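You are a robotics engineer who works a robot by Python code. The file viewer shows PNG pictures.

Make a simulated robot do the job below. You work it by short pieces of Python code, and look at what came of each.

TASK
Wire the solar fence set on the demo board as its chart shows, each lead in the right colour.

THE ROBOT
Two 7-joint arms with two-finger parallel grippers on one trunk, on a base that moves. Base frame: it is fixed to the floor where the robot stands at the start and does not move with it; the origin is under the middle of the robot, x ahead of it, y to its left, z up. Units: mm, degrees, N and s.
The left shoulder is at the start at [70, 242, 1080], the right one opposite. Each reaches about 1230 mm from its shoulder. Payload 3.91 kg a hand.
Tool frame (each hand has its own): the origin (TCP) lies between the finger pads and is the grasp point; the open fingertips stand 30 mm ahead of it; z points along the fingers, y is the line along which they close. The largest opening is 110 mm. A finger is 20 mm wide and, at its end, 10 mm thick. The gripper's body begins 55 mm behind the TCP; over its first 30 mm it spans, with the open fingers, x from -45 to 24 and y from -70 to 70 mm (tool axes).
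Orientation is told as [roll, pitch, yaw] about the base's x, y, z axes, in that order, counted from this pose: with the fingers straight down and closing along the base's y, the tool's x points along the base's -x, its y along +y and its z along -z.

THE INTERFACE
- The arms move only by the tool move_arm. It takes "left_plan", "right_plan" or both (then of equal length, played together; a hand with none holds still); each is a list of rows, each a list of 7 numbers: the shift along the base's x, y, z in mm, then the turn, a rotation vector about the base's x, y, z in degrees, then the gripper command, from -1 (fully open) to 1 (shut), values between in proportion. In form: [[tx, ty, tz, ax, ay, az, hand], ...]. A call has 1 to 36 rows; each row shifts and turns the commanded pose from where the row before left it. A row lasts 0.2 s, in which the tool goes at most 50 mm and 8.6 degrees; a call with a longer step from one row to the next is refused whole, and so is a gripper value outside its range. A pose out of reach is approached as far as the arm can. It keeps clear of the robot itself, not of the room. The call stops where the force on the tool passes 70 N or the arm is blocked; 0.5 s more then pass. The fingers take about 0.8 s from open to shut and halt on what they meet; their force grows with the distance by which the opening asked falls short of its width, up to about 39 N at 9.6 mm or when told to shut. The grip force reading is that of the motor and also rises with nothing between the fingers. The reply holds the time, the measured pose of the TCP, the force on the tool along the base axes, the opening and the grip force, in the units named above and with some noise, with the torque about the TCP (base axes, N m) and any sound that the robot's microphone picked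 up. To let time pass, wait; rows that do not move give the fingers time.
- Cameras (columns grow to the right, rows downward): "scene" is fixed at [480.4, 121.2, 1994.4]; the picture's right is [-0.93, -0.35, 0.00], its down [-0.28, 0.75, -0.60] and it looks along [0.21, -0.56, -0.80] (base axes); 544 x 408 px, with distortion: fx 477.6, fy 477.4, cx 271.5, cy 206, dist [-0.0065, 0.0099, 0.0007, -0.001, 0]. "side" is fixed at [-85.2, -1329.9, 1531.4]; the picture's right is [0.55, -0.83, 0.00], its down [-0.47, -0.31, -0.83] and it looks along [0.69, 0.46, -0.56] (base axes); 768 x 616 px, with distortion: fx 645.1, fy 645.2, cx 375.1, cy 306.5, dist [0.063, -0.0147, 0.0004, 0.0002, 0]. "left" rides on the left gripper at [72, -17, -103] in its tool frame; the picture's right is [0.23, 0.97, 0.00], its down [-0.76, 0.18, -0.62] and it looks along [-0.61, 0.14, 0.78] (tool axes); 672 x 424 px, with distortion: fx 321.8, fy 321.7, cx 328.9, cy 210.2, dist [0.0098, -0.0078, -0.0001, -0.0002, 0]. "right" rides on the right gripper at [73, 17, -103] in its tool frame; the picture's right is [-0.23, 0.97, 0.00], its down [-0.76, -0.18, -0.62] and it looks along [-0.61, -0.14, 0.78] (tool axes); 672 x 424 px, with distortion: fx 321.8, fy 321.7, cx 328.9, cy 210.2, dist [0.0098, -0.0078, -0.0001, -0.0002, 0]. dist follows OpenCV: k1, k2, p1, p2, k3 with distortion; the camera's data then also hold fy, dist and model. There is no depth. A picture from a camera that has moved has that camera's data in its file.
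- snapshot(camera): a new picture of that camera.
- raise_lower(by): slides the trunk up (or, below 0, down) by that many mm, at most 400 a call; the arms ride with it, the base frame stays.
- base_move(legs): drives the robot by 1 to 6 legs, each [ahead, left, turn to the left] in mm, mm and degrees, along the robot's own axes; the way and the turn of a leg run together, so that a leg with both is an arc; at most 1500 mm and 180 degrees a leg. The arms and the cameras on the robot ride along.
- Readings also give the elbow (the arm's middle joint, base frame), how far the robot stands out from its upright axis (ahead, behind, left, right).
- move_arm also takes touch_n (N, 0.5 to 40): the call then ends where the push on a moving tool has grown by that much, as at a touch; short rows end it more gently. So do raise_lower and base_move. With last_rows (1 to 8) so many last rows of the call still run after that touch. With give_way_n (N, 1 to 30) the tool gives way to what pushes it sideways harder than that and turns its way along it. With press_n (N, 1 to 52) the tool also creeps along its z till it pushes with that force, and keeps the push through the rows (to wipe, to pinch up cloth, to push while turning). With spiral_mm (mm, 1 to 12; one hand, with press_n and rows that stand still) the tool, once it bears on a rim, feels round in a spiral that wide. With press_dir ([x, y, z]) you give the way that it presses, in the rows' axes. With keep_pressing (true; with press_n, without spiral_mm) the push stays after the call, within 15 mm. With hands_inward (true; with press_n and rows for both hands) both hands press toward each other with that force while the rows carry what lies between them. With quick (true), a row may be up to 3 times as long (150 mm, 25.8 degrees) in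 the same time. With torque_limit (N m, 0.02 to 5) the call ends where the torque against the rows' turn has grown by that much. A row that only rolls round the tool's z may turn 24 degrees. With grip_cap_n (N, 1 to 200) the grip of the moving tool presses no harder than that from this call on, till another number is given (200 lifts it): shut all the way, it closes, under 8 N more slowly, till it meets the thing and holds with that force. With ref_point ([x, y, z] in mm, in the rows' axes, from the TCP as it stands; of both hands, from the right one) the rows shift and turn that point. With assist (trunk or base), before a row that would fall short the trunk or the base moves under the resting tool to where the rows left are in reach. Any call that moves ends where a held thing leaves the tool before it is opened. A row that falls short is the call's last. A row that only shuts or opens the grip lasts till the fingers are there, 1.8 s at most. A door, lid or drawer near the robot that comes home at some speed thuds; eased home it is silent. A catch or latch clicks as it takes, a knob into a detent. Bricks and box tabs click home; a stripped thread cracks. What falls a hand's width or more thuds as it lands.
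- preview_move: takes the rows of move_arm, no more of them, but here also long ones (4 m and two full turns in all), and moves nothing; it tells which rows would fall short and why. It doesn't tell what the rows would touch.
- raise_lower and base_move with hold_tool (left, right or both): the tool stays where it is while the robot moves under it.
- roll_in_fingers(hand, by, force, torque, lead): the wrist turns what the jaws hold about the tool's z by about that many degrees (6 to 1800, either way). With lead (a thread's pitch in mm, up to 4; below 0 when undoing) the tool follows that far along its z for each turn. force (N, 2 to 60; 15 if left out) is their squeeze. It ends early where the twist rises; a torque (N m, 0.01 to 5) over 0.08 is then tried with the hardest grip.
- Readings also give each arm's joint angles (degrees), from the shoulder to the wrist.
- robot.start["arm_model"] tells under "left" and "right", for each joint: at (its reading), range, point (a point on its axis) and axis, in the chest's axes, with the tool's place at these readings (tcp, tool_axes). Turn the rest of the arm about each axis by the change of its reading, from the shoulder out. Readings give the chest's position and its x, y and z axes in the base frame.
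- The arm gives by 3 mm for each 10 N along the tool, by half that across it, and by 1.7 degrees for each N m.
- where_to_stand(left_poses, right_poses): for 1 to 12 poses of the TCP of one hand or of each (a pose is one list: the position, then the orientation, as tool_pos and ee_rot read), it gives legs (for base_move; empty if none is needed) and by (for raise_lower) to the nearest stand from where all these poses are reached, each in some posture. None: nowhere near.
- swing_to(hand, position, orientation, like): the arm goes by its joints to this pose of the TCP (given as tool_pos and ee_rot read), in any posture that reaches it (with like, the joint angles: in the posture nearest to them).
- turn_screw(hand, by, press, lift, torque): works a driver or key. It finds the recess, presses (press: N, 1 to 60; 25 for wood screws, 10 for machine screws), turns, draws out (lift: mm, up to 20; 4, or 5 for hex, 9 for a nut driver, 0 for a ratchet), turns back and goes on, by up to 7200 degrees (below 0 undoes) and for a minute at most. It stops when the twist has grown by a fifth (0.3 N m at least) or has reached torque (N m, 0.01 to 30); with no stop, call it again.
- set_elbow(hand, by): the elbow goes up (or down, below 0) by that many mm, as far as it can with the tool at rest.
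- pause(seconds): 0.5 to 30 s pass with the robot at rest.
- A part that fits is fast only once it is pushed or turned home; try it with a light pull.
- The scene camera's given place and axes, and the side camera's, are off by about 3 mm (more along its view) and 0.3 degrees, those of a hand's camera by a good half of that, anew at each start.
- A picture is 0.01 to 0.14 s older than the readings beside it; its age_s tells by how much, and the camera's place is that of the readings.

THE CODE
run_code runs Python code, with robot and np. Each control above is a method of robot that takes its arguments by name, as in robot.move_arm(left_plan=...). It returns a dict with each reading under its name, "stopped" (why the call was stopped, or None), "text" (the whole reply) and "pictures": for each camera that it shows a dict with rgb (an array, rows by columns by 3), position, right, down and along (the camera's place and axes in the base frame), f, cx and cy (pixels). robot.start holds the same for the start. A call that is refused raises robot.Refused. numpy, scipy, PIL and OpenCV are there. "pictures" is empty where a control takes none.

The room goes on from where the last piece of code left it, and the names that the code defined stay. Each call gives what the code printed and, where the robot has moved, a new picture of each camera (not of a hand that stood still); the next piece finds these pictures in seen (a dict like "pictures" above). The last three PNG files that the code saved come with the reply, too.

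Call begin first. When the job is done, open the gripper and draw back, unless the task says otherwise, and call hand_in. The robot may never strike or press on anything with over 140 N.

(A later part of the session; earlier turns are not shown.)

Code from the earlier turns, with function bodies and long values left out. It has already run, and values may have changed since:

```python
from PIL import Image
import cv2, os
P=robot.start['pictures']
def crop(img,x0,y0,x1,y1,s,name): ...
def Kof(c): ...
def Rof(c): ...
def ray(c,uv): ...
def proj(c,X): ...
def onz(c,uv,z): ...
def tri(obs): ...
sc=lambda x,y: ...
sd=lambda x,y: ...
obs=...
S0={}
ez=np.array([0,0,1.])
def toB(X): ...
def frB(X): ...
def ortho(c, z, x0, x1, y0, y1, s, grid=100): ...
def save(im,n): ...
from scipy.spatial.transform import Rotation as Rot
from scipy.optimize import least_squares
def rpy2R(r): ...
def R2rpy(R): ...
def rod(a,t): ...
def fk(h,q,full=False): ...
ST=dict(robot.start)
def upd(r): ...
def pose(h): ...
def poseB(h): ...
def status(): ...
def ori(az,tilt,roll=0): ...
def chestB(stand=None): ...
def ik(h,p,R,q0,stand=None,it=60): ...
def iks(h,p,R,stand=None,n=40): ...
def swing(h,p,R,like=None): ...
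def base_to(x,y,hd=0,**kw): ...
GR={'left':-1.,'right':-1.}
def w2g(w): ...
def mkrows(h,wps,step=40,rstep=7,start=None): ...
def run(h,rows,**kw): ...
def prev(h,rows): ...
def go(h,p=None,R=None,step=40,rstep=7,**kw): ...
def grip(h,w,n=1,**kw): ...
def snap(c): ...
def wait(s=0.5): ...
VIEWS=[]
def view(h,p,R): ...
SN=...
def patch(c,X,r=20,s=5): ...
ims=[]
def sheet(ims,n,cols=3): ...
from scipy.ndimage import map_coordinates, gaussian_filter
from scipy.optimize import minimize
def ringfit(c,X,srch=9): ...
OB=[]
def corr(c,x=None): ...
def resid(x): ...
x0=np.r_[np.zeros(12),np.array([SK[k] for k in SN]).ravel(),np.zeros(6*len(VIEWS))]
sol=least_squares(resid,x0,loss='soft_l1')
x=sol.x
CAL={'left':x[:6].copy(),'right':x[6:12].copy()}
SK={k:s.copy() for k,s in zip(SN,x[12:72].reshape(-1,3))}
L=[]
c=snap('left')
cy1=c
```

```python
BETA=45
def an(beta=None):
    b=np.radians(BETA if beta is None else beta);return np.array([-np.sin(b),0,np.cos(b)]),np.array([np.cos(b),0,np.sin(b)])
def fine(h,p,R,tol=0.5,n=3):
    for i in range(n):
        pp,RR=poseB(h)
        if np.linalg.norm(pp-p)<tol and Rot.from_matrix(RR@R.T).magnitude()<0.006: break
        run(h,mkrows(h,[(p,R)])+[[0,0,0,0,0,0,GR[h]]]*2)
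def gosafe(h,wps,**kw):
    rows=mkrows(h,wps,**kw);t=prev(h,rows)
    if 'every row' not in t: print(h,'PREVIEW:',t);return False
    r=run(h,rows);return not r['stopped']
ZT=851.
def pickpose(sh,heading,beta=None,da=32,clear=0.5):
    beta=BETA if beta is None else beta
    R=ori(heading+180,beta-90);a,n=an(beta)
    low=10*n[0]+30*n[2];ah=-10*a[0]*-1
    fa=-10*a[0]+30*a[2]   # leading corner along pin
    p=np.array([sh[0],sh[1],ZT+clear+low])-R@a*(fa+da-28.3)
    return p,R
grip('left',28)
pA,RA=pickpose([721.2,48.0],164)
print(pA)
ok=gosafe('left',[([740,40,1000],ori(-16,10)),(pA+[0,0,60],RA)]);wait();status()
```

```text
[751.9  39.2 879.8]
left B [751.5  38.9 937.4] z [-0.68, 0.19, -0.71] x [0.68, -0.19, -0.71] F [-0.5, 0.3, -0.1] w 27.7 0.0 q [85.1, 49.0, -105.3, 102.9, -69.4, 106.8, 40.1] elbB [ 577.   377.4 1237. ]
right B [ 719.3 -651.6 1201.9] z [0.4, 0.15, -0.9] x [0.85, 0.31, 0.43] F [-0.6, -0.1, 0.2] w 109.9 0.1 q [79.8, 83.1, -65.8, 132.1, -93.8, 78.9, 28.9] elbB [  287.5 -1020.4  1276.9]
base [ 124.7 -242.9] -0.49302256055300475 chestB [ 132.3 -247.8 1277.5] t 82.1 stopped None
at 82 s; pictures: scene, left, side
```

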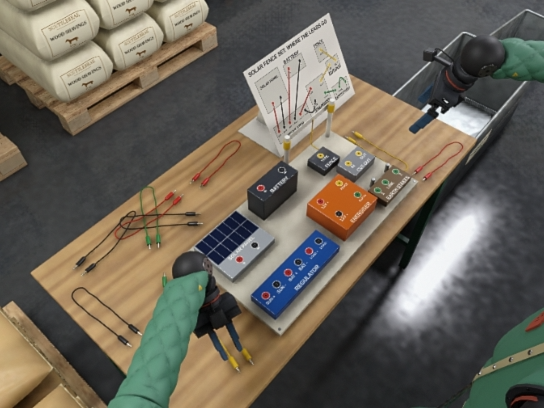

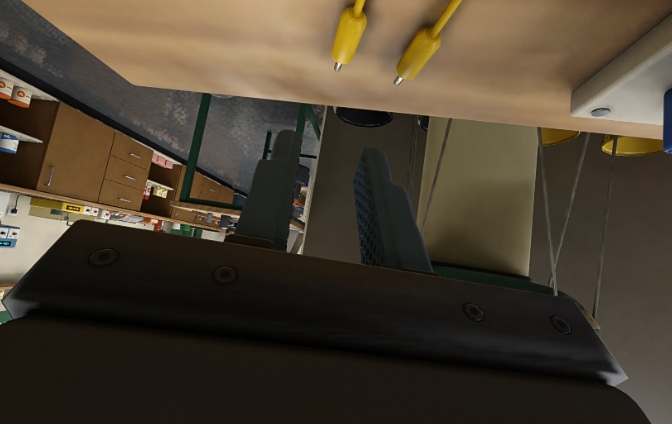

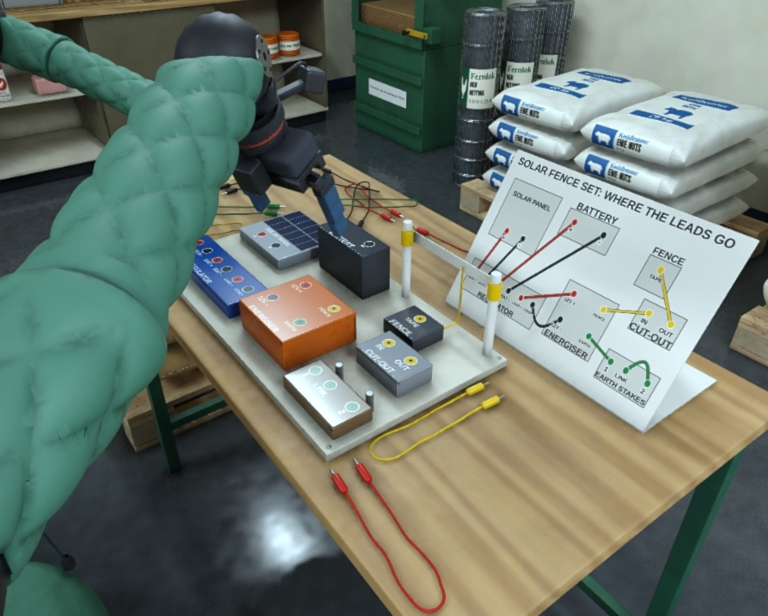

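```python
def T2B(h,v):
    p,R=poseB(h);return p+R@np.array(v,float)
def mark(c,pts,s=3,box=None,col=(255,0,255)):
    im=c['rgb'];x0,y0,x1,y1=box if box else (0,0,im.shape[1],im.shape[0])
    im=np.array(Image.fromarray(im[y0:y1,x0:x1]).resize(((x1-x0)*s,(y1-y0)*s),Image.BICUBIC))
    if len(pts):
        for u,v in proj(corr(c),frB(np.array(pts,float))):
            cv2.drawMarker(im,(int(round((u-x0+.5)*s-.5)),int(round((v-y0+.5)*s-.5))),col,cv2.MARKER_CROSS,9,1)
    return im
c=snap('left')
save(mark(c,[[706.5,52.3,857],[751.3,39.5,857],[697,17.5,857],[741.7,4.4,857]]+[T2B('left',[sx,sy,30]) for sx in(-10,10) for sy in (-14,14)],4,(220,0,480,260)),'a.png')
go('left',pA+[0,0,12],RA);fine('left',pA+[0,0,12],RA)
r=run('left',[[0,0,-1.5,0,0,0,GR['left']]]*12,touch_n=2.5);print(r['text'][:600]);wait();status()
c=snap('left')
save(mark(c,[[706.5,52.3,857],[751.3,39.5,857],[697,17.5,857],[741.7,4.4,857]]+[T2B('left',[sx,sy,30]) for sx in(-10,10) for sy in (-14,14)],4,(220,40,480,260)),'b.png')
```

```text
STOP left stopped in row 11 (left hand): the force on the tool changed by as much as was asked; the commanded pose now lies on the row's line, as far along as the tool got
time: 87.6
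left_tool_pos: [719.0, -222.3, 878.4]
left_ee_rot: [0.1, -45.1, 144.0]
left_wrist_force: [0.5, -0.5, 0.6]
left_wrist_torque: [0.02, -0.04, 0.02]
left_grip_width: 27.7
left_grasp_force: 0.1
left_joint angles: [84.9, 46.8, -111.4, 100.1, -70.7, 101.5, 37.4]
left_elbow: [678.1, 137.7, 1225.7]
right_tool_pos: [448.5, -860.4, 1202.0]
right_ee_rot: [0.0, 25.2, 179.9]
right_wrist_force: [0.4, 0.3, 0.1]
right_wrist_torque: [0.04, 0.02, -0.04]
right_grip_width: 109.9
right_grasp_force: 0.1
right_joint angles: [80.2, 83.0, -65.8, 132.1, -93.6, 79.2, 28.9]
right_elbow: [-85.8, -1057.2, 1273.5]
left B [750.9  40.  878.3] z [-0.68, 0.19, -0.7] x [0.68, -0.19, -0.71] F [-0.5, -0.4, 0.1] w 27.7 0.1 q [84.9, 46.8, -111.4, 100.2, -70.7, 101.4, 37.4] elbB [ 588.2  364.5 1225.7]
right B [ 719.1 -651.3 1202.1] z [0.4, 0.15, -0.9] x [0.85, 0.31, 0.43] F [-0.9, -0.2, 0.2] w 109.9 0.0 q [80.2, 83.0, -65.8, 132.1, -93.6, 79.1, 28.9] elbB [  286.4 -1021.3  1273.5]
base [ 124.7 -242.9] -0.49302256055300475 chestB [ 131.7 -247.6 1275. ] t 88.1 stopped None
at 88 s; pictures: scene, left, side, a.png, b.png
```

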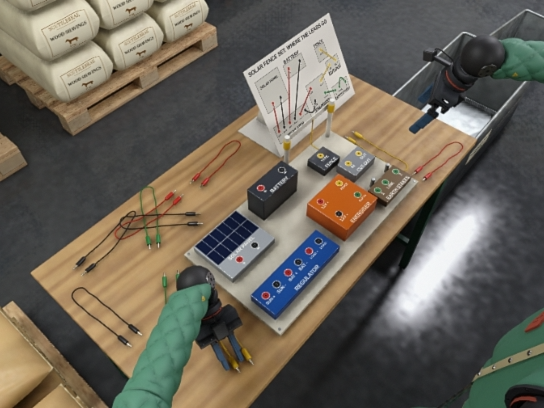

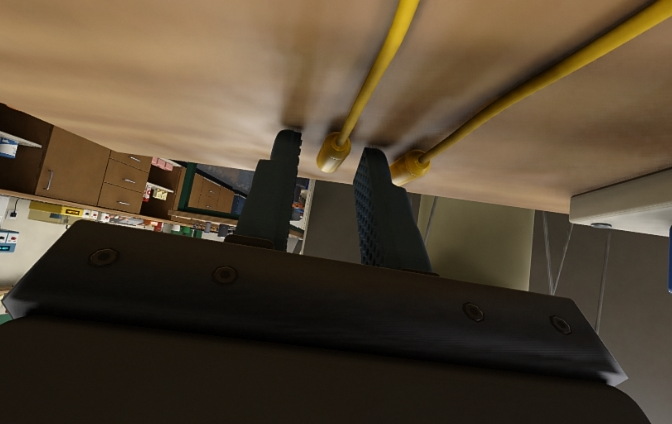

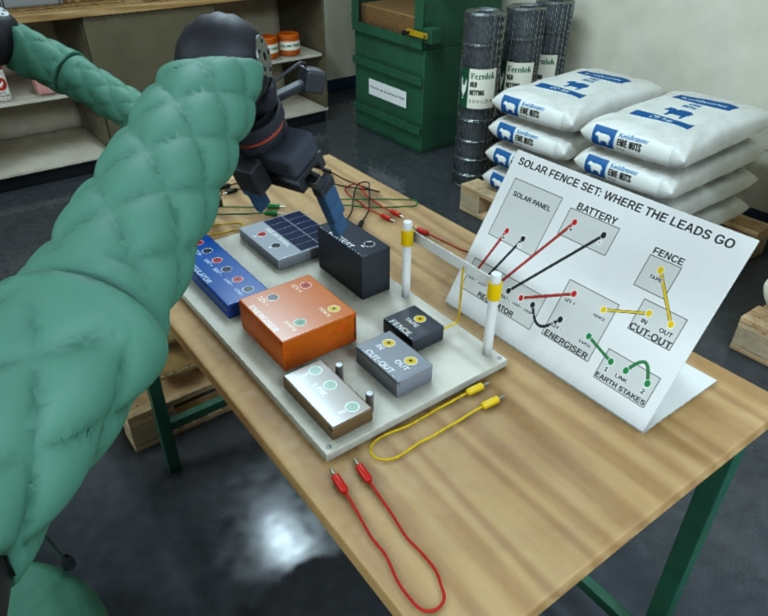

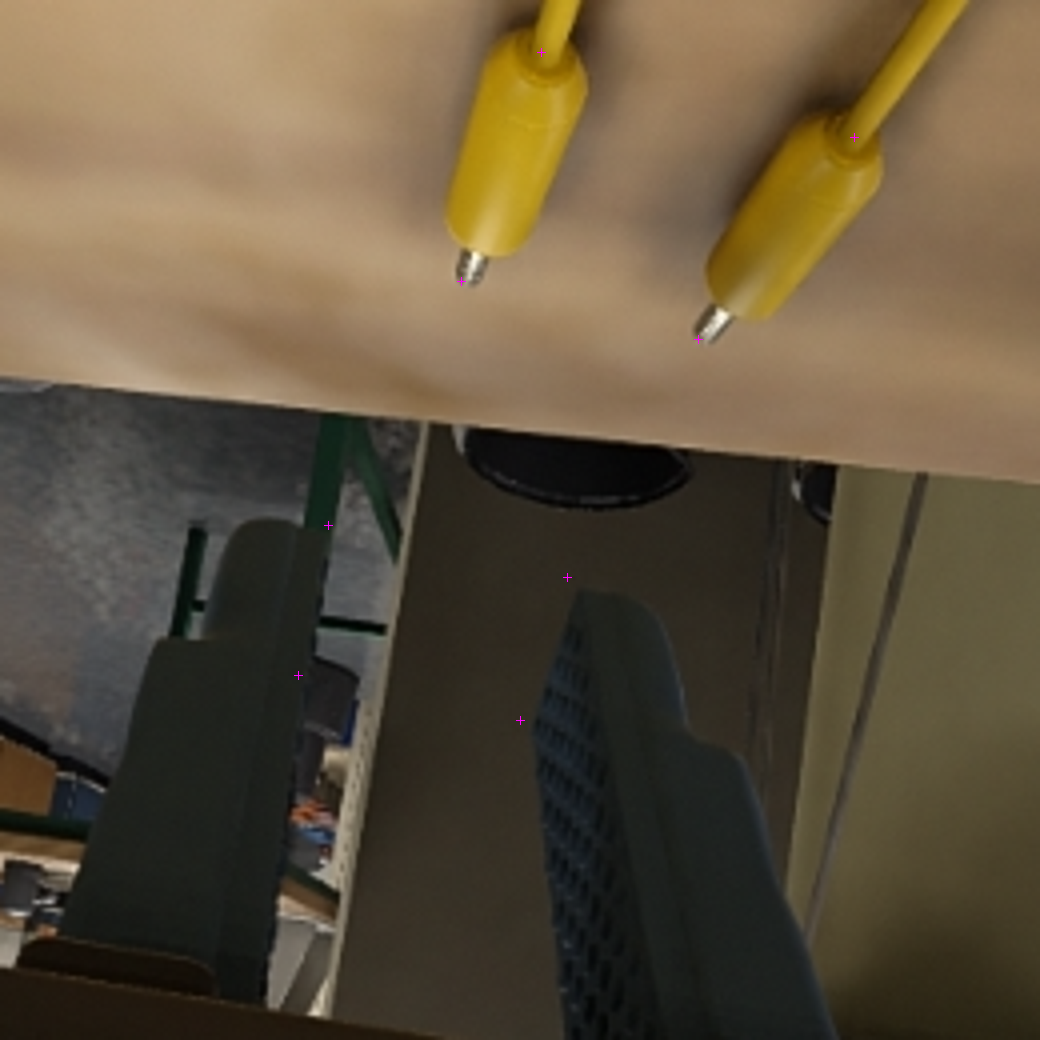

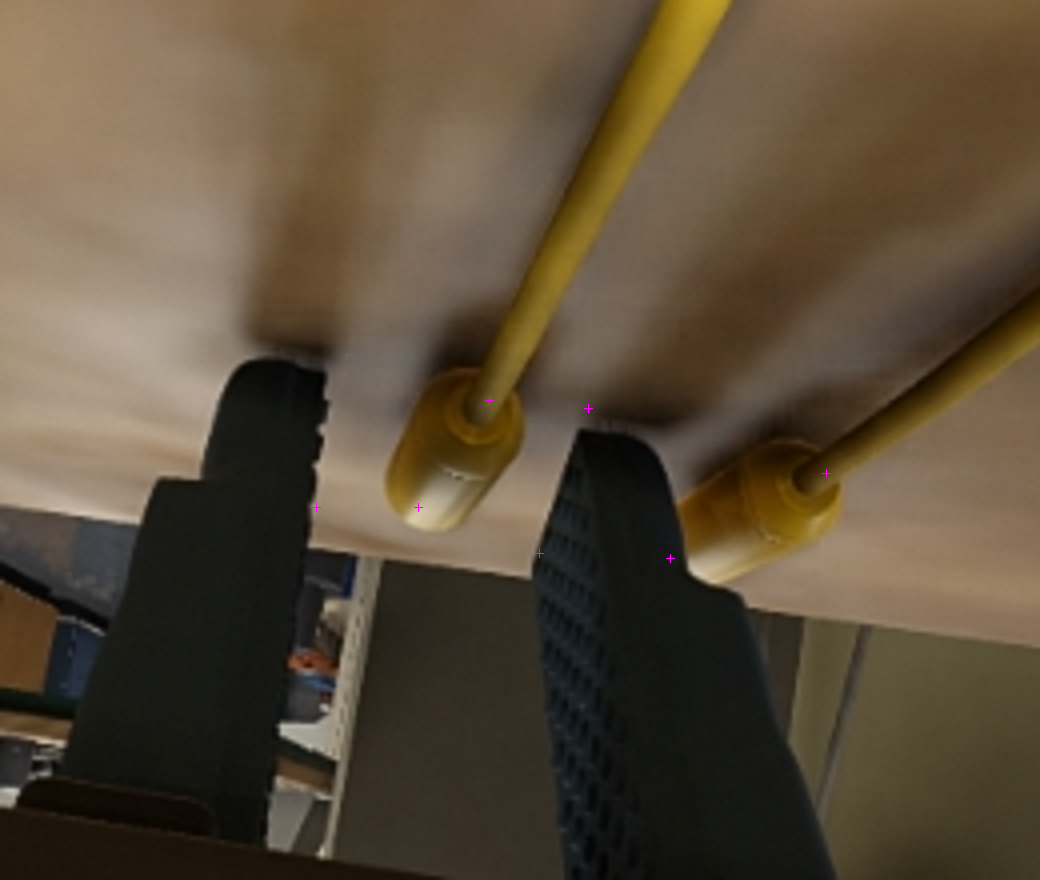

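```python
grip('left',13);grip('left',0);wait();status();pL0=poseB('left')
c=snap('left');save(mark(c,[],5,(250,80,430,240)),'a.png')
go('left',poseB('left')[0]+[0,0,40],None,step=20);wait();status()
c=snap('left');save(mark(c,[],5,(250,80,430,240)),'b.png')
```

```text
left B [750.5  42.6 878.1] z [-0.68, 0.19, -0.71] x [0.68, -0.19, -0.7] F [0.2, -0.3, 0.0] w 10.3 39.3 q [84.9, 47.0, -111.3, 100.4, -70.8, 101.2, 37.2] elbB [ 589.8  368.3 1229. ]
right B [ 719.  -651.3 1202.1] z [0.4, 0.15, -0.9] x [0.85, 0.31, 0.43] F [0.8, 0.5, 0.5] w 109.9 0.0 q [80.2, 83.0, -65.8, 132.1, -93.6, 79.1, 28.9] elbB [  286.4 -1021.3  1273.5]
base [ 124.7 -242.9] -0.49302256055300475 chestB [ 131.7 -247.5 1275. ] t 90.5 stopped None
left B [751.8  41.2 919.3] z [-0.68, 0.19, -0.71] x [0.68, -0.19, -0.7] F [-0.2, -0.1, 0.2] w 10.3 39.6 q [87.1, 48.0, -109.9, 102.1, -68.9, 103.8, 38.5] elbB [ 583.3  368.  1244. ]
right B [ 718.9 -651.4 1202.1] z [0.4, 0.15, -0.9] x [0.85, 0.31, 0.43] F [0.8, 0.0, 0.1] w 109.9 0.0 q [80.2, 83.0, -65.8, 132.1, -93.6, 79.1, 28.9] elbB [  286.4 -1021.3  1273.5]
base [ 124.7 -242.9] -0.49302256055300475 chestB [ 131.6 -247.5 1275. ] t 92.0 stopped None
at 92 s; pictures: scene, left, side, a.png, b.png
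```

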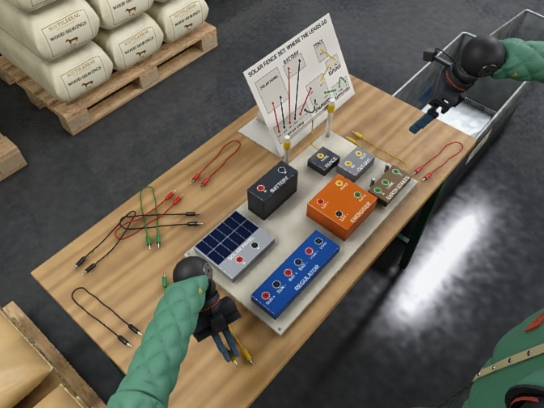

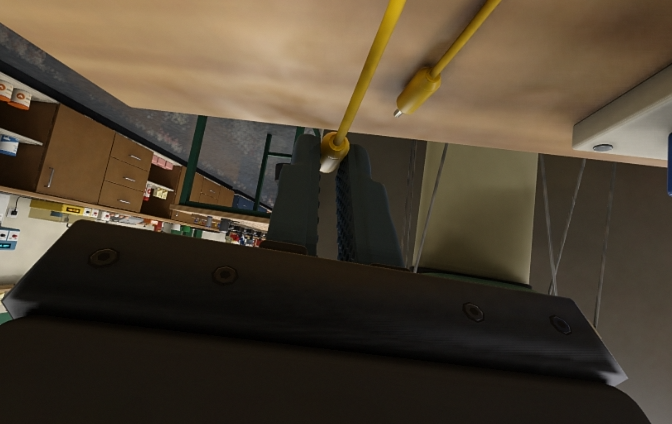

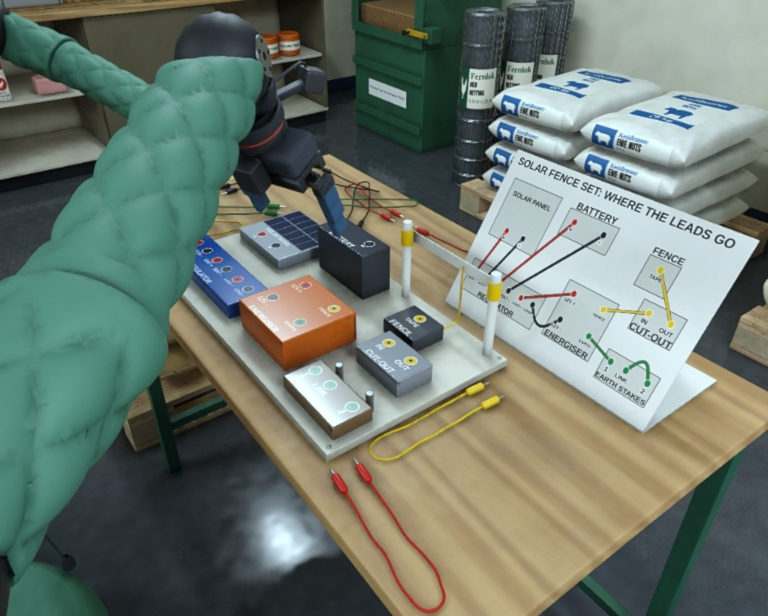

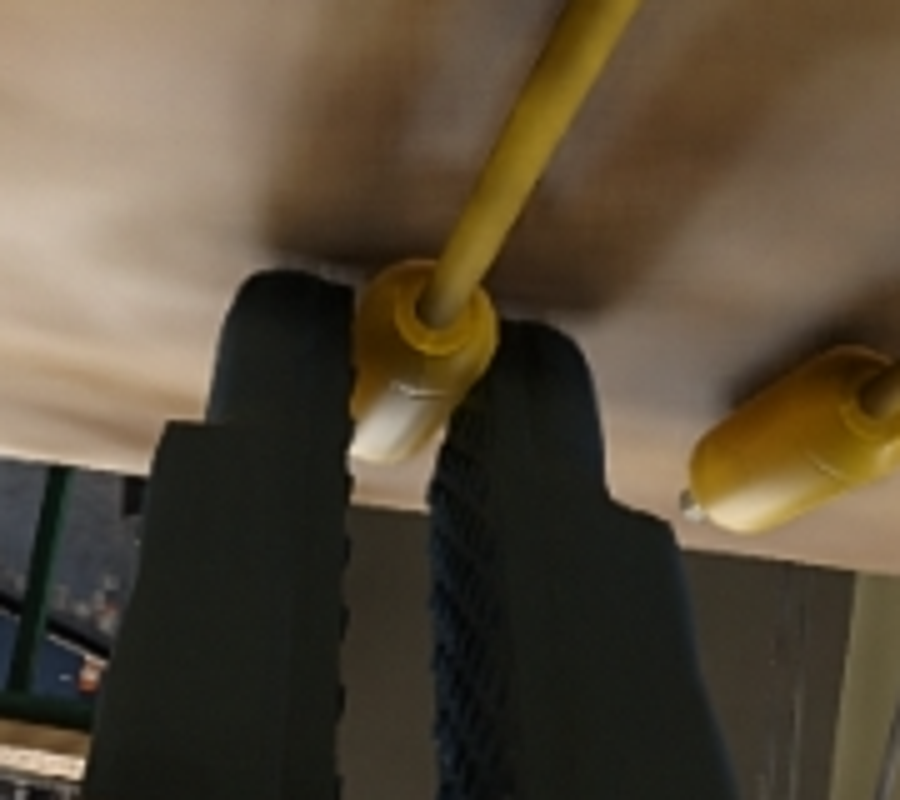

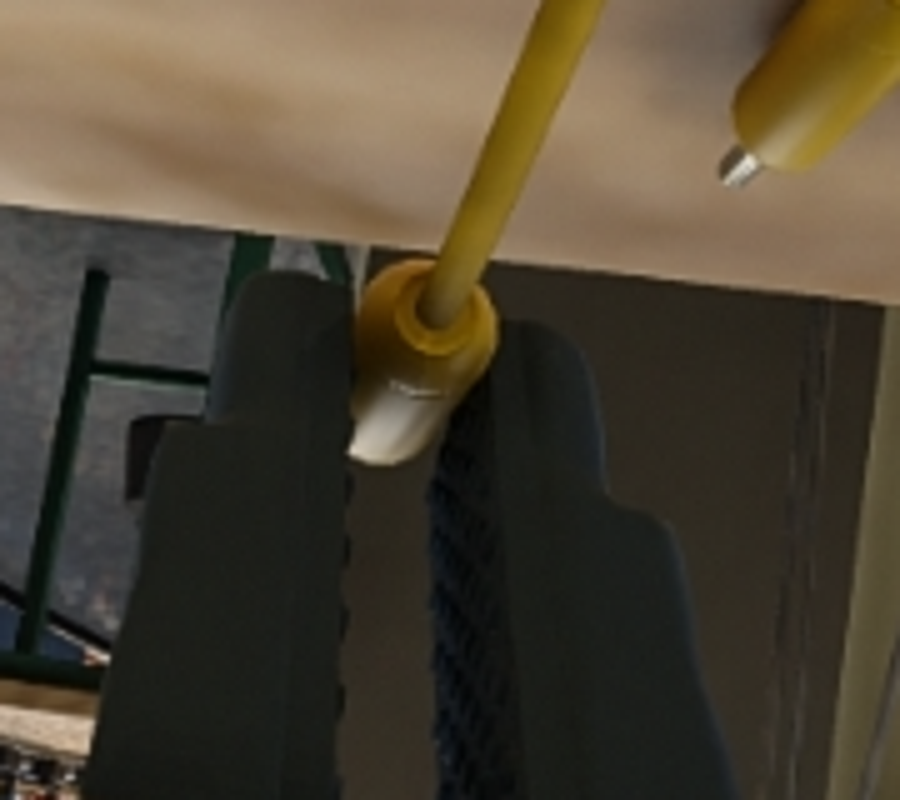

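```python
gosafe('left',[([790,120,980],ori(-16,-30)),([800,230,1010],ori(-16,0))],step=20,rstep=4);wait();status()
gosafe('right',[([740,-300,1150],ori(20,25)),([730,-20,1000],ori(20,25))]);wait(.8);status()
c=snap('right');save(ortho(corr(c),857,660,860,-60,140,5,20),'a.png')
```

```text
left B [ 798.6  229.2 1008.9] z [-0.0, 0.01, -1.0] x [0.96, -0.28, -0.01] F [0.2, 0.9, -0.9] w 10.3 38.8 q [93.5, 74.2, -102.1, 111.9, -92.9, 81.5, 22.3] elbB [ 382.1  503.5 1277.6]
right B [ 720.1 -649.8 1201.7] z [0.4, 0.15, -0.9] x [0.85, 0.31, 0.43] F [-0.1, -0.2, -0.1] w 109.9 0.2 q [79.4, 82.9, -65.2, 131.9, -93.7, 79.1, 28.8] elbB [  290.2 -1020.8  1272.5]
base [ 124.7 -242.9] -0.49302256055300475 chestB [ 129.9 -245.2 1274.7] t 95.9 stopped None
left B [ 799.7  229.9 1009.3] z [-0.0, 0.01, -1.0] x [0.96, -0.28, -0.01] F [-0.3, -0.9, -0.4] w 10.3 39.2 q [94.3, 74.2, -102.6, 112.5, -92.9, 81.8, 22.9] elbB [ 381.4  503.9 1282.4]
right B [732.8 -16.7 998.9] z [0.4, 0.14, -0.91] x [0.85, 0.31, 0.42] F [-0.1, -0.2, -0.1] w 109.9 0.1 q [74.6, 9.3, -87.2, 112.4, -129.4, 91.7, 79.6] elbB [ 710.5 -545.3 1130.3]
base [ 124.7 -242.9] -0.49302256055300475 chestB [ 133.3 -239.4 1275.3] t 102.1 stopped None
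at 103 s; pictures: scene, right, left, side, a.png
```

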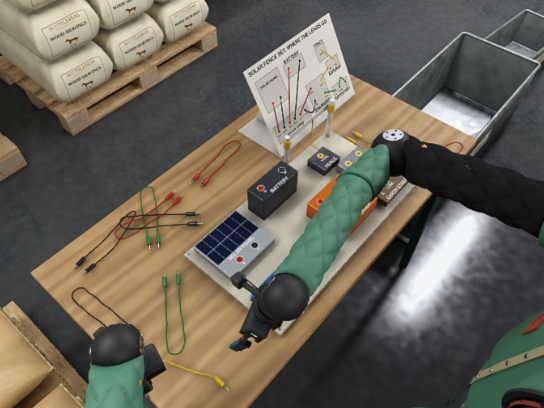

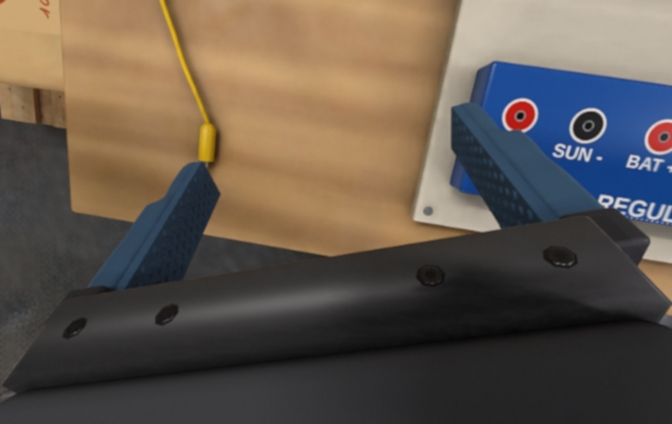

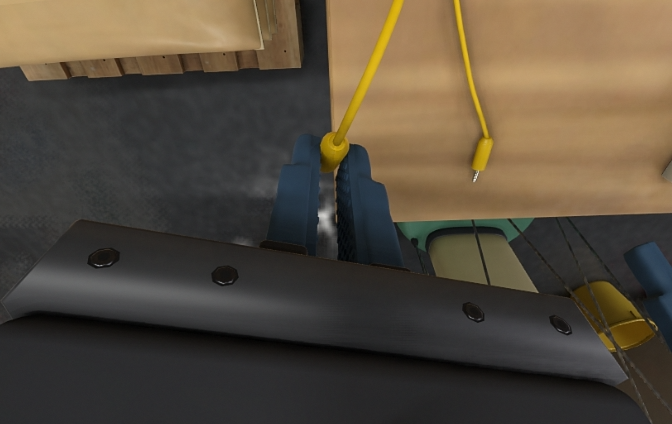

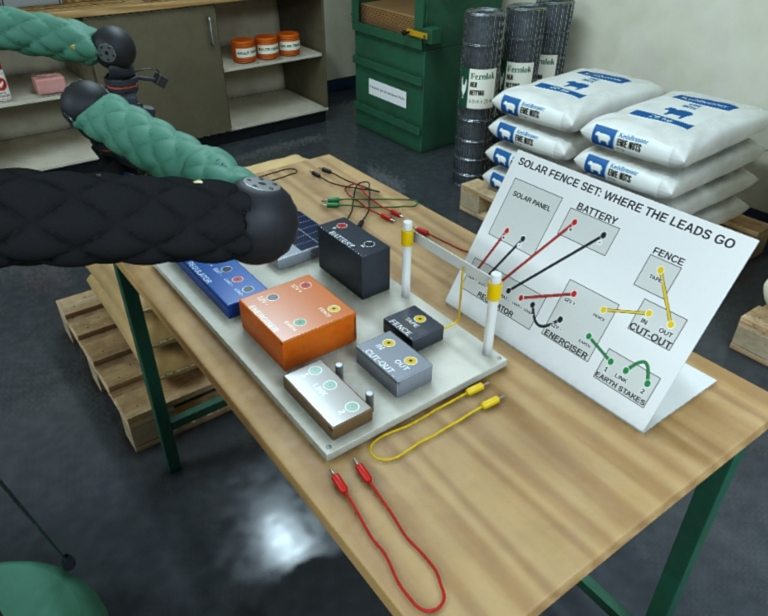

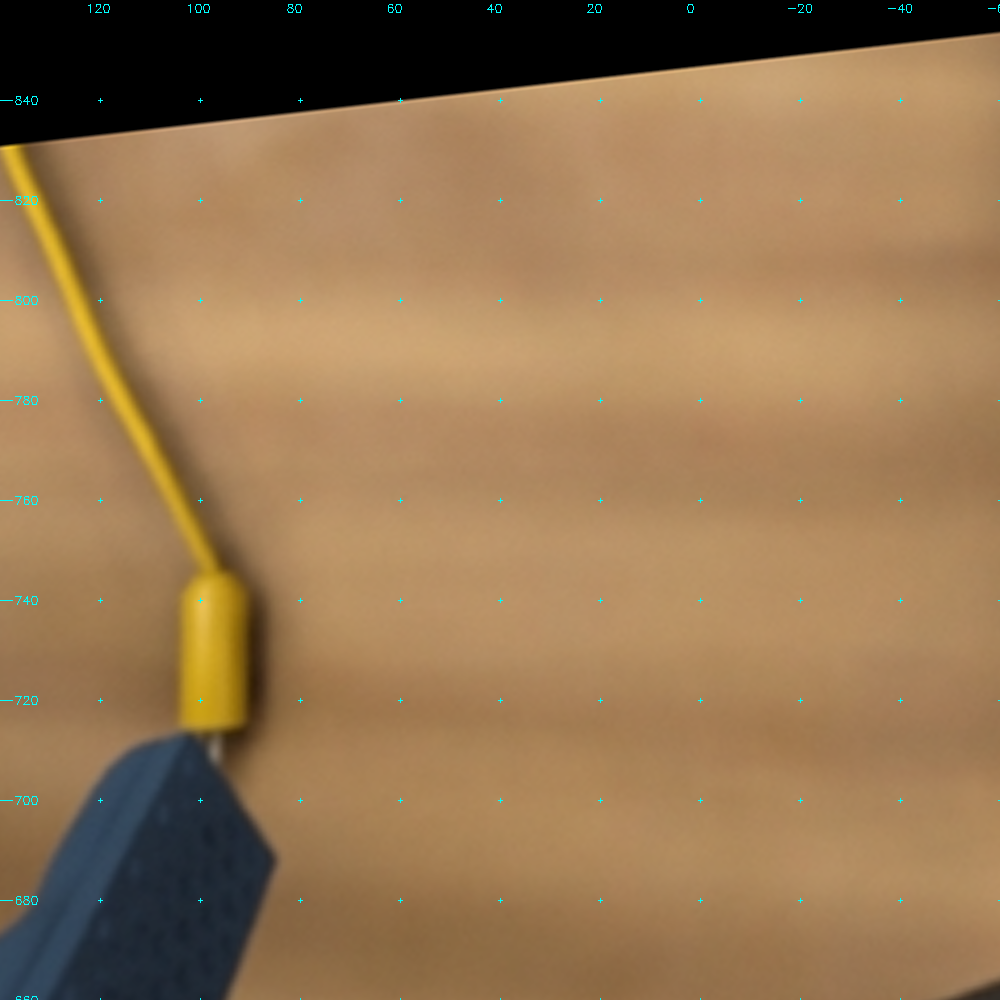

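```python
gosafe('right',[([720,-200,1020],ori(50,45))])
gosafe('left',[([740,160,1150],ori(-30,0)),([700,90,1340],ori(-40,5))],step=15,rstep=4);wait(3);status()
grip('right',60)
cs=snap('scene');cd=snap('side');cr=snap('right');cl=snap('left')
```

```text
left B [ 699.3   89.6 1339.6] z [0.07, -0.06, -1.0] x [0.76, -0.64, 0.09] F [0.1, 0.3, -0.1] w 10.3 38.8 q [116.6, 69.1, -87.9, 123.9, -68.3, 101.6, 18.6] elbB [ 401.   487.8 1377.7]
right B [ 715.3 -202.3 1017. ] z [0.46, 0.54, -0.71] x [0.46, 0.54, 0.71] F [0.1, 0.2, -0.9] w 109.9 0.1 q [73.8, 39.6, -89.2, 133.5, -140.0, 60.3, 52.1] elbB [ 612.6 -806.  1154.9]
base [ 124.7 -242.9] -0.49302256055300475 chestB [ 133.2 -242.8 1273.6] t 118.1 stopped None
at 119 s; pictures: scene, right, left, side
```

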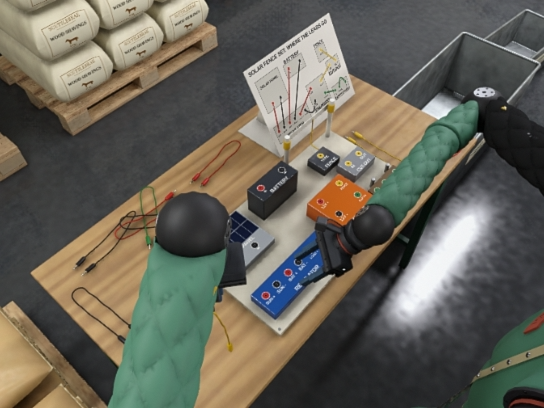

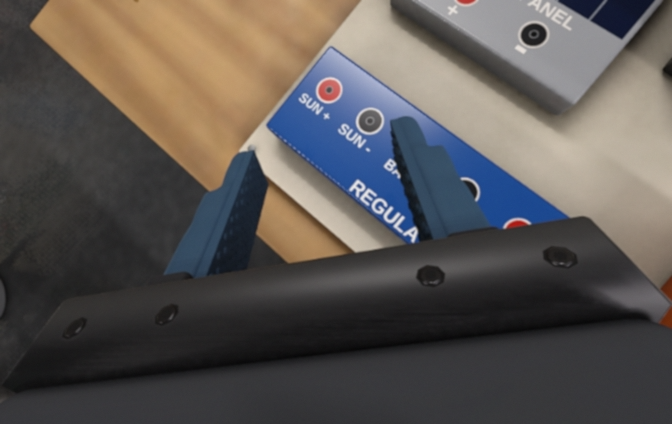

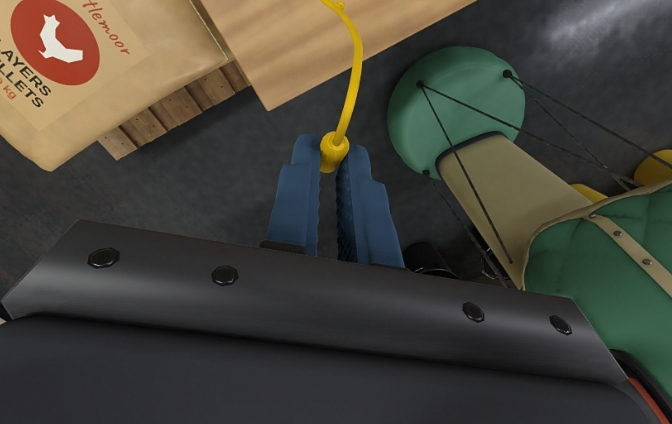

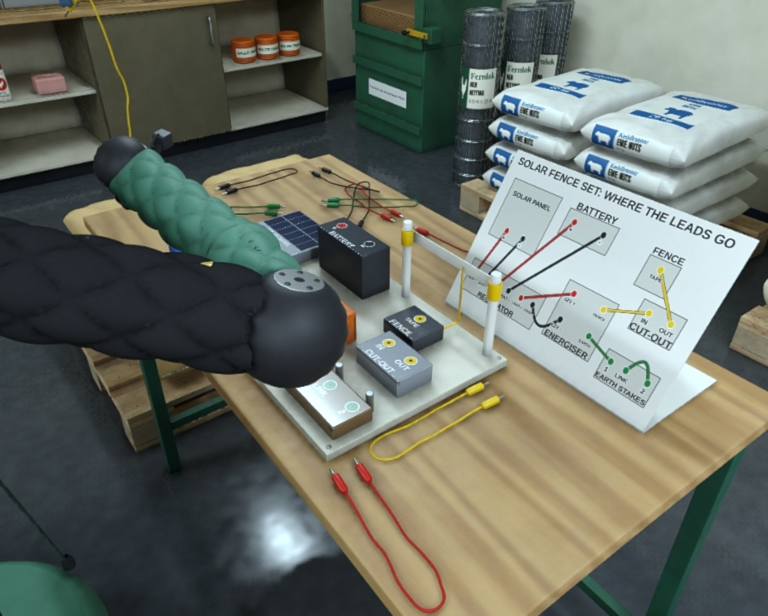

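```python
X,e=tri([(cs,(230.5,348)),(corr(cl),(331,2))]);print(toB(X),e)
gosafe('right',[([715,-110,960],ori(60,75))]);wait(1);status()
cr=snap('right');cr1=cr
sheet([mark(cs,[],8,(190,280,270,370)),mark(cl,[],4,(250,0,410,180))],'a.png',2)
```

```text
[744.4  46.6 928.4] [6.266018412761356, 6.26601841276155]
left B [ 699.6   89.5 1339.7] z [0.07, -0.06, -1.0] x [0.76, -0.64, 0.09] F [-0.3, -0.4, 0.2] w 10.3 39.1 q [116.6, 69.0, -87.9, 123.8, -68.3, 101.6, 18.7] elbB [ 406.4  486.3 1378.4]
right B [ 716.4 -111.6  962.6] z [0.48, 0.84, -0.26] x [0.13, 0.22, 0.97] F [-0.4, -0.1, 0.2] w 59.5 0.0 q [39.3, 32.1, -69.2, 125.5, -164.3, 34.9, 33.9] elbB [ 503.1 -750.2  910.2]
base [ 124.7 -242.9] -0.49302256055300475 chestB [ 131.9 -242.4 1273.3] t 121.8 stopped None
at 122 s; pictures: scene, right, side, a.png
```

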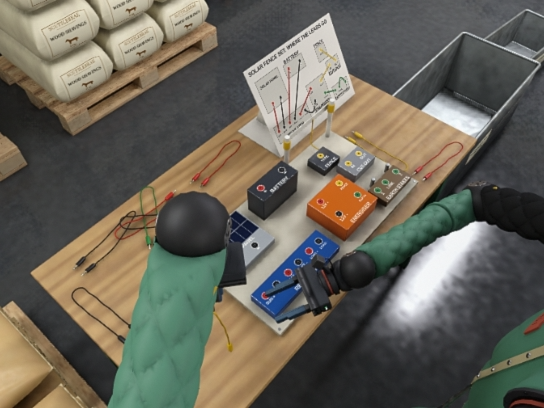

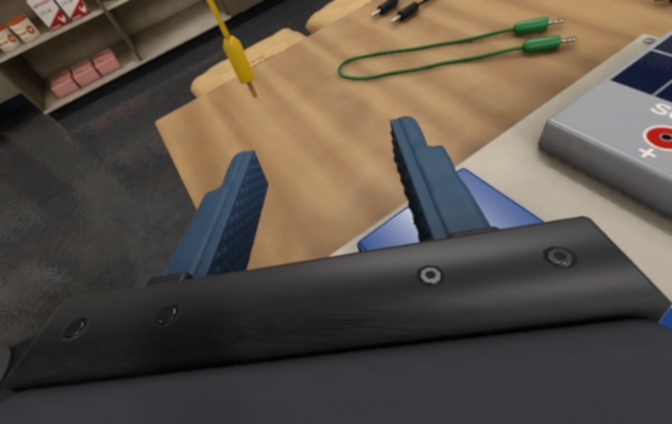

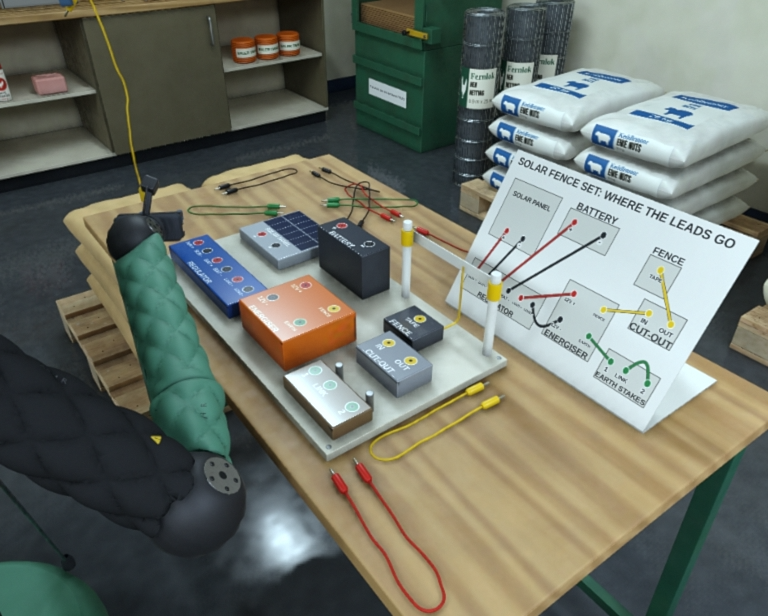

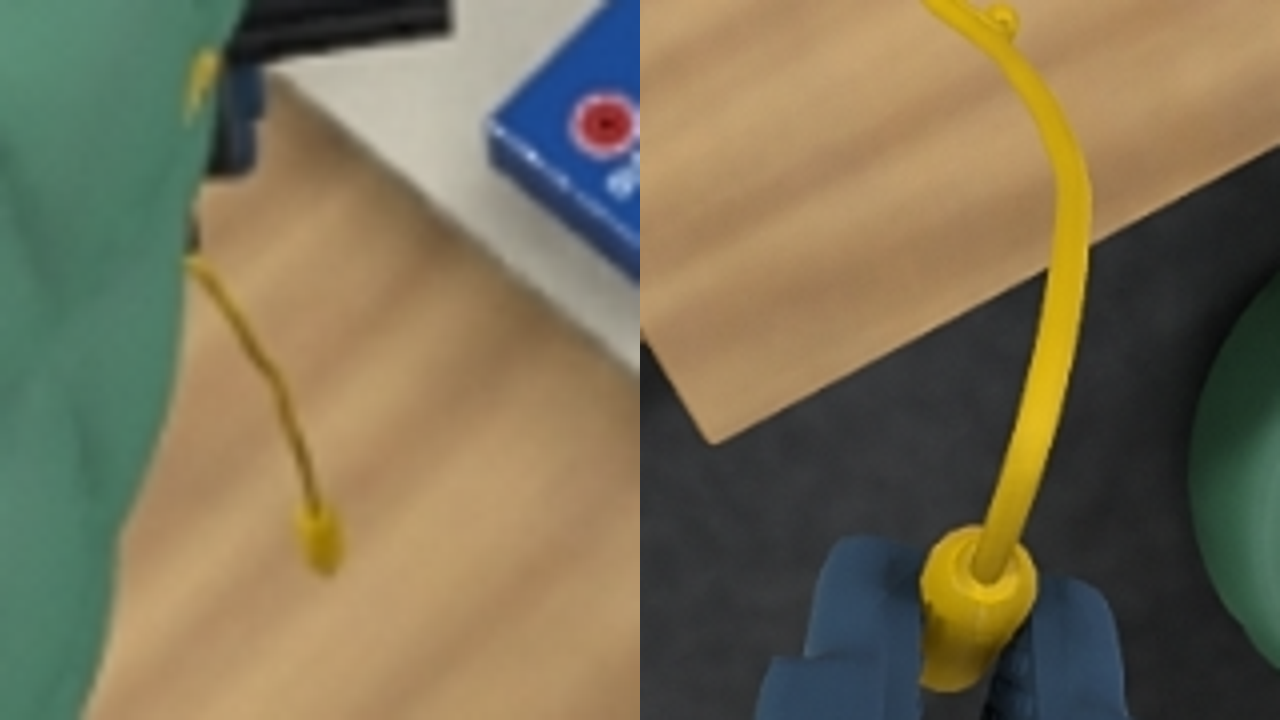

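```python
for nm in ['scene','side']:
    c=dict(P[nm]);ob=[]
    for k in SN:
        uv=(sc if nm=='scene' else sd)(*obs[k][0 if nm=='scene' else 1]);ob.append((SK[k],uv))
    f=lambda x:np.r_[np.ravel([(proj(corr(c,x),frB(X))[0]-uv)/.3 for X,uv in ob]),x[:3]/3,x[3:]/.3]
    s=least_squares(f,np.zeros(6));CAL[nm]=s.x;print(nm,s.x.round(2).tolist(),np.std(s.fun[:40])*.3)
def unit(v): v=np.array(v,float);return v/np.linalg.norm(v)
def perp(d):
    u=unit(np.cross(d,[0.3,0.2,1] if abs(d[2])<.9 else [1,0,0]));return u,np.cross(d,u)
ANG=np.linspace(0,2*np.pi,32,endpoint=False)
def circ(s,d,t,r):
    u,v=perp(d);return s+t*d+r*(np.outer(np.cos(ANG),u)+np.outer(np.sin(ANG),v))
def fproj(c,X):
    Y=(frB(X)-c['position'])@c['_R'].T;a=Y[:,0]/Y[:,2];b=Y[:,1]/Y[:,2];r2=a*a+b*b;k1,k2,p1,p2,k3=c['dist'];f=1+k1*r2+k2*r2*r2
    return np.c_[(a*f+2*p1*a*b+p2*(r2+2*a*a))*c['f']+c['cx'],(b*f+p1*(r2+2*b*b)+2*p2*a*b)*c['fy']+c['cy']]
def prep(c):
    c=corr(c);c['_R']=Rof(c);return c
PR=6.0
def hull(c,s,d,part='body'):
    pr=[(0,PR),(-26,PR),(-30,3.4)] if part=='body' else [(0,2),(13,2),(15,.8)]
    uv=fproj(c,np.vstack([circ(s,d,t,r) for t,r in pr]))
    return uv[cv2.convexHull(uv.astype('f4'),returnPoints=False)[:,0]]
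def samp(H,n=70):
    H2=np.vstack([H,H[:1]]);L=np.r_[0,np.cumsum(np.linalg.norm(np.diff(H2,axis=0),axis=1))]
    # start at a stable place
    t=np.linspace(0,L[-1],n,endpoint=False);pt=np.c_[np.interp(t,L,H2[:,0]),np.interp(t,L,H2[:,1])]
    tg=np.roll(pt,-1,0)-np.roll(pt,1,0);nr=np.c_[tg[:,1],-tg[:,0]];nr/=np.linalg.norm(nr,axis=1,keepdims=True)+1e-9
    if ((pt-pt.mean(0))*nr).sum()<0:nr=-nr
    return pt,nr
def plugness(rgb,col):
    f=rgb.astype('f4')+4;r,g,b=f[...,0],f[...,1],f[...,2]
    if col=='y': m=(np.minimum(r,g*1.15)-b)/(np.minimum(r,g*1.15)+b);return np.clip((m-.3)/.3,0,1)
    if col=='r': m=(r-g)/(r+g);return np.clip((m-.18)/.25,0,1)
    if col=='g': m=(g-r)/(g+r)-np.maximum(0,(b-g*.85)/(b+g))*2;return np.clip((m+.02)/.25,0,1)
    if col=='k': return np.clip((125-np.maximum(r,b))/70,0,1)
def fitplug(cams,s,d,col,flat=None,scales=(3,1.5,.7),wts=None,prior=None):
    cs=[prep(c) for c in cams];ms=[plugness(c['rgb'],col) for c in cs];s=np.array(s,float);d=unit(d)
    for sg in scales:
        gs=[gaussian_filter(m,sg*.7) for m in ms];u,v=perp(d)
        def un(x):
            if flat is not None:
                return np.array([s[0]+x[0],s[1]+x[1],flat]),unit(d*[1,1,0]+np.cross(ez,d)*x[2]/20)
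            return s+x[:3],unit(d+(u*x[3]+v*x[4])/20)
        def E(x):
            ss,dd=un(x);e=0
            for i,(c,g) in enumerate(zip(cs,gs)):
                pt,nr=samp(hull(c,ss,dd),120);a=pt-nr*sg;b=pt+nr*sg
                e-=(1 if wts is None else wts[i])*(map_coordinates(g,a.T[::-1],order=1,mode='nearest')-map_coordinates(g,b.T[::-1],order=1,mode='nearest')).mean()
            return e+(prior(ss,dd) if prior else 0)
        n=3 if flat is not None else 5
        r=minimize(E,np.zeros(n),method='Nelder-Mead',options={'initial_simplex':np.vstack([np.zeros(n),np.eye(n)*sg*.8]),'xatol':.03,'fatol':1e-4,'maxfev':500});s,d=un(r.x)
    return s,d,-r.fun/len(cs)
def showplug(c,plugs,half=45,s=4,pts=()):
    c=prep(c);m=fproj(c,np.array([p[0]-8*p[1] for p in plugs])).mean(0);x0,y0=int(m[0]-half),int(m[1]-half)
    M=np.array([[s,0,(-x0+.5)*s-.5],[0,s,(-y0+.5)*s-.5]],float);im=cv2.warpAffine(c['rgb'],M,(2*half*s,2*half*s),flags=cv2.INTER_CUBIC)
    for ss,dd in plugs:
        for part in('body','pin'):
            pt,_=samp(hull(c,ss,dd,part),50 if part=='body' else 20)
            for q in pt*s+M[:,2]: cv2.circle(im,(int(round(q[0])),int(round(q[1]))),1,(255,0,255),-1)
    for X in pts:
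        q=fproj(c,np.array([X],float))[0]*s+M[:,2];cv2.drawMarker(im,(int(round(q[0])),int(round(q[1]))),(0,255,255),cv2.MARKER_CROSS,11,1)
    return im
s,d,q=fitplug([cy1],[721.2,48,856],[-.96,.27,0],'y',flat=856.);print(s,d.round(3).tolist(),q)
im0=showplug(cy1,[(s,d)])
wait(1);cr2=snap('right');cs2=snap('scene')
X,e=tri([(corr(cs2),(230.3,348.5)),(corr(cr2),(239,62))]);X=toB(X);print(X,e)
s,d,q=fitplug([cr2,cs2],X-[0,0,14],[0,0,-1],'y',wts=[1,.5]);print(s,d.round(3).tolist(),q)
sheet([im0,showplug(cr1,[(s,d)]),showplug(cr2,[(s,d)]),showplug(cs2,[(s,d)],18,10)],'a.png',4)
```

```text
scene [0.74, 1.96, -2.06, -0.17, 0.04, 0.17] 0.1699625193689585
side [0.29, -0.04, 2.59, -0.08, -0.08, 0.12] 0.17441497921367313
[721.1  48.6 856. ] [-0.963, 0.268, 0.0] 0.35942086577415466
[737.1  45.1 946.9] [2.145538329511479, 2.145538329511356]
[738.9  43.  935.6] [-0.008, -0.025, -1.0] 0.3612736165523529
at 123 s; pictures: scene, side, a.png
```

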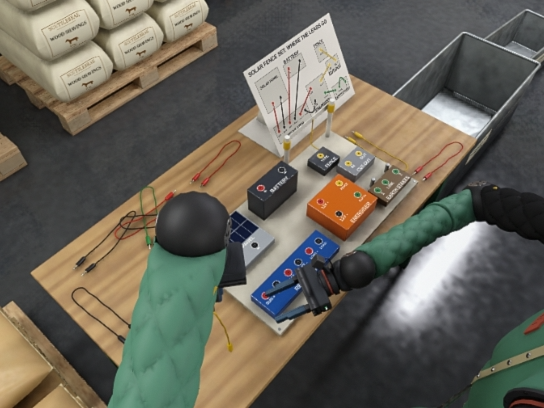

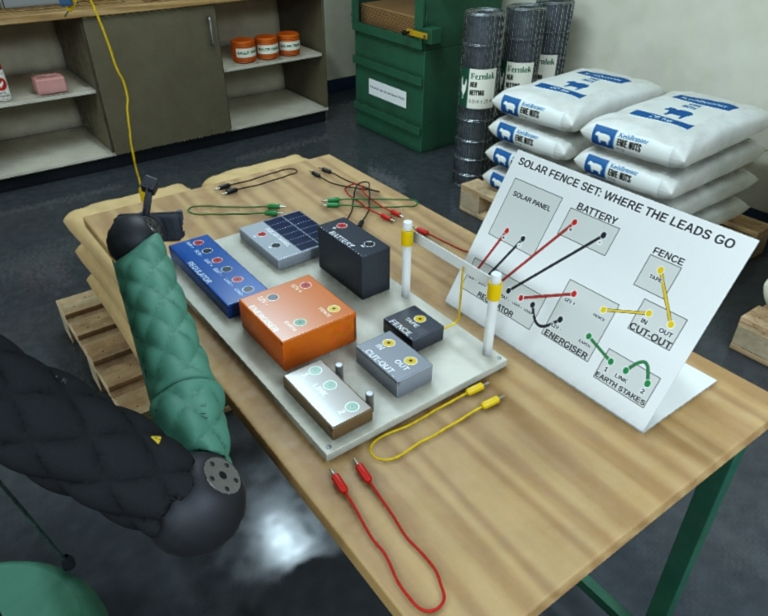

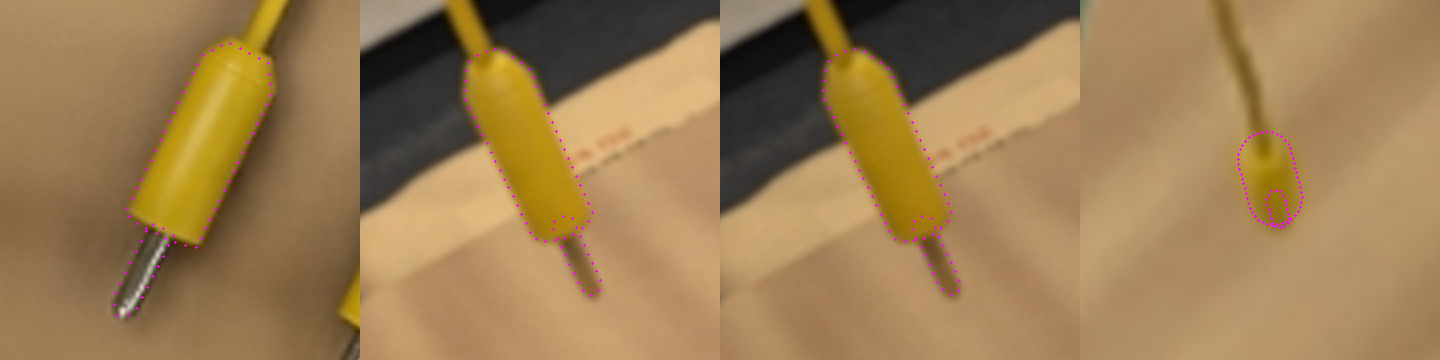

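```python
a45,n45=an()
def airpose(s,d,az,da=31,dn=18):
    R=ori(az,BETA)
    # tilt about tool y so that a follows the plug as far as it can
    Rq=Rot.align_vectors([d],[R@a45])[0].as_matrix()@R
    return s-Rq@(da*a45+dn*n45),Rq
sB,dB=s,d
pG,RG=airpose(sB,[0,0,-1.],60)
grip('right',44)
gosafe('right',[(pG-RG@n45*35,RG)],step=25);status()
upd(robot.set_elbow(hand='right',by=150));fine('right',pG-RG@n45*35,RG);wait(.8);status()
cr3=snap('right')
s,d,q=fitplug([cr2,cr3],sB,dB,'y');print(s,d.round(3).tolist(),q)
sheet([showplug(cr2,[(s,d)]),showplug(cr3,[(s,d)])],'a.png',4)
```

```text
left B [ 699.7   89.7 1339.6] z [0.07, -0.06, -1.0] x [0.76, -0.64, 0.09] F [0.7, 0.0, 0.3] w 10.3 39.2 q [116.7, 68.8, -87.8, 123.9, -68.2, 101.7, 19.0] elbB [ 402.6  484.7 1378.6]
right B [711.3  -2.6 968.6] z [0.35, 0.62, -0.7] x [0.35, 0.61, 0.71] F [0.1, -0.7, 1.3] w 43.5 0.1 q [54.2, 15.9, -75.5, 118.2, -144.4, 69.1, 33.1] elbB [ 624.1 -603.9  969.3]
base [ 124.7 -242.9] -0.49302256055300475 chestB [ 132.  -239.5 1272.6] t 124.8 stopped None
left B [ 699.6   89.5 1339.6] z [0.07, -0.06, -1.0] x [0.76, -0.64, 0.09] F [-0.1, 0.2, 0.3] w 10.3 38.8 q [116.7, 68.9, -87.9, 124.0, -68.3, 101.6, 18.9] elbB [ 401.2  485.3 1379.5]
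right B [710.7  -2.4 966.2] z [0.36, 0.61, -0.71] x [0.35, 0.61, 0.71] F [-0.2, -0.5, -1.1] w 43.5 0.0 q [73.8, 17.4, -94.5, 118.1, -142.4, 57.2, 51.6] elbB [ 695.2 -617.4 1127.7]
base [ 124.7 -242.9] -0.49302256055300475 chestB [ 133.7 -241.2 1274.1] t 129.4 stopped None
[739.5  45.4 934.5] [-0.001, 0.038, -0.999] 0.4525303840637207
at 129 s; pictures: scene, right, side, a.png
```

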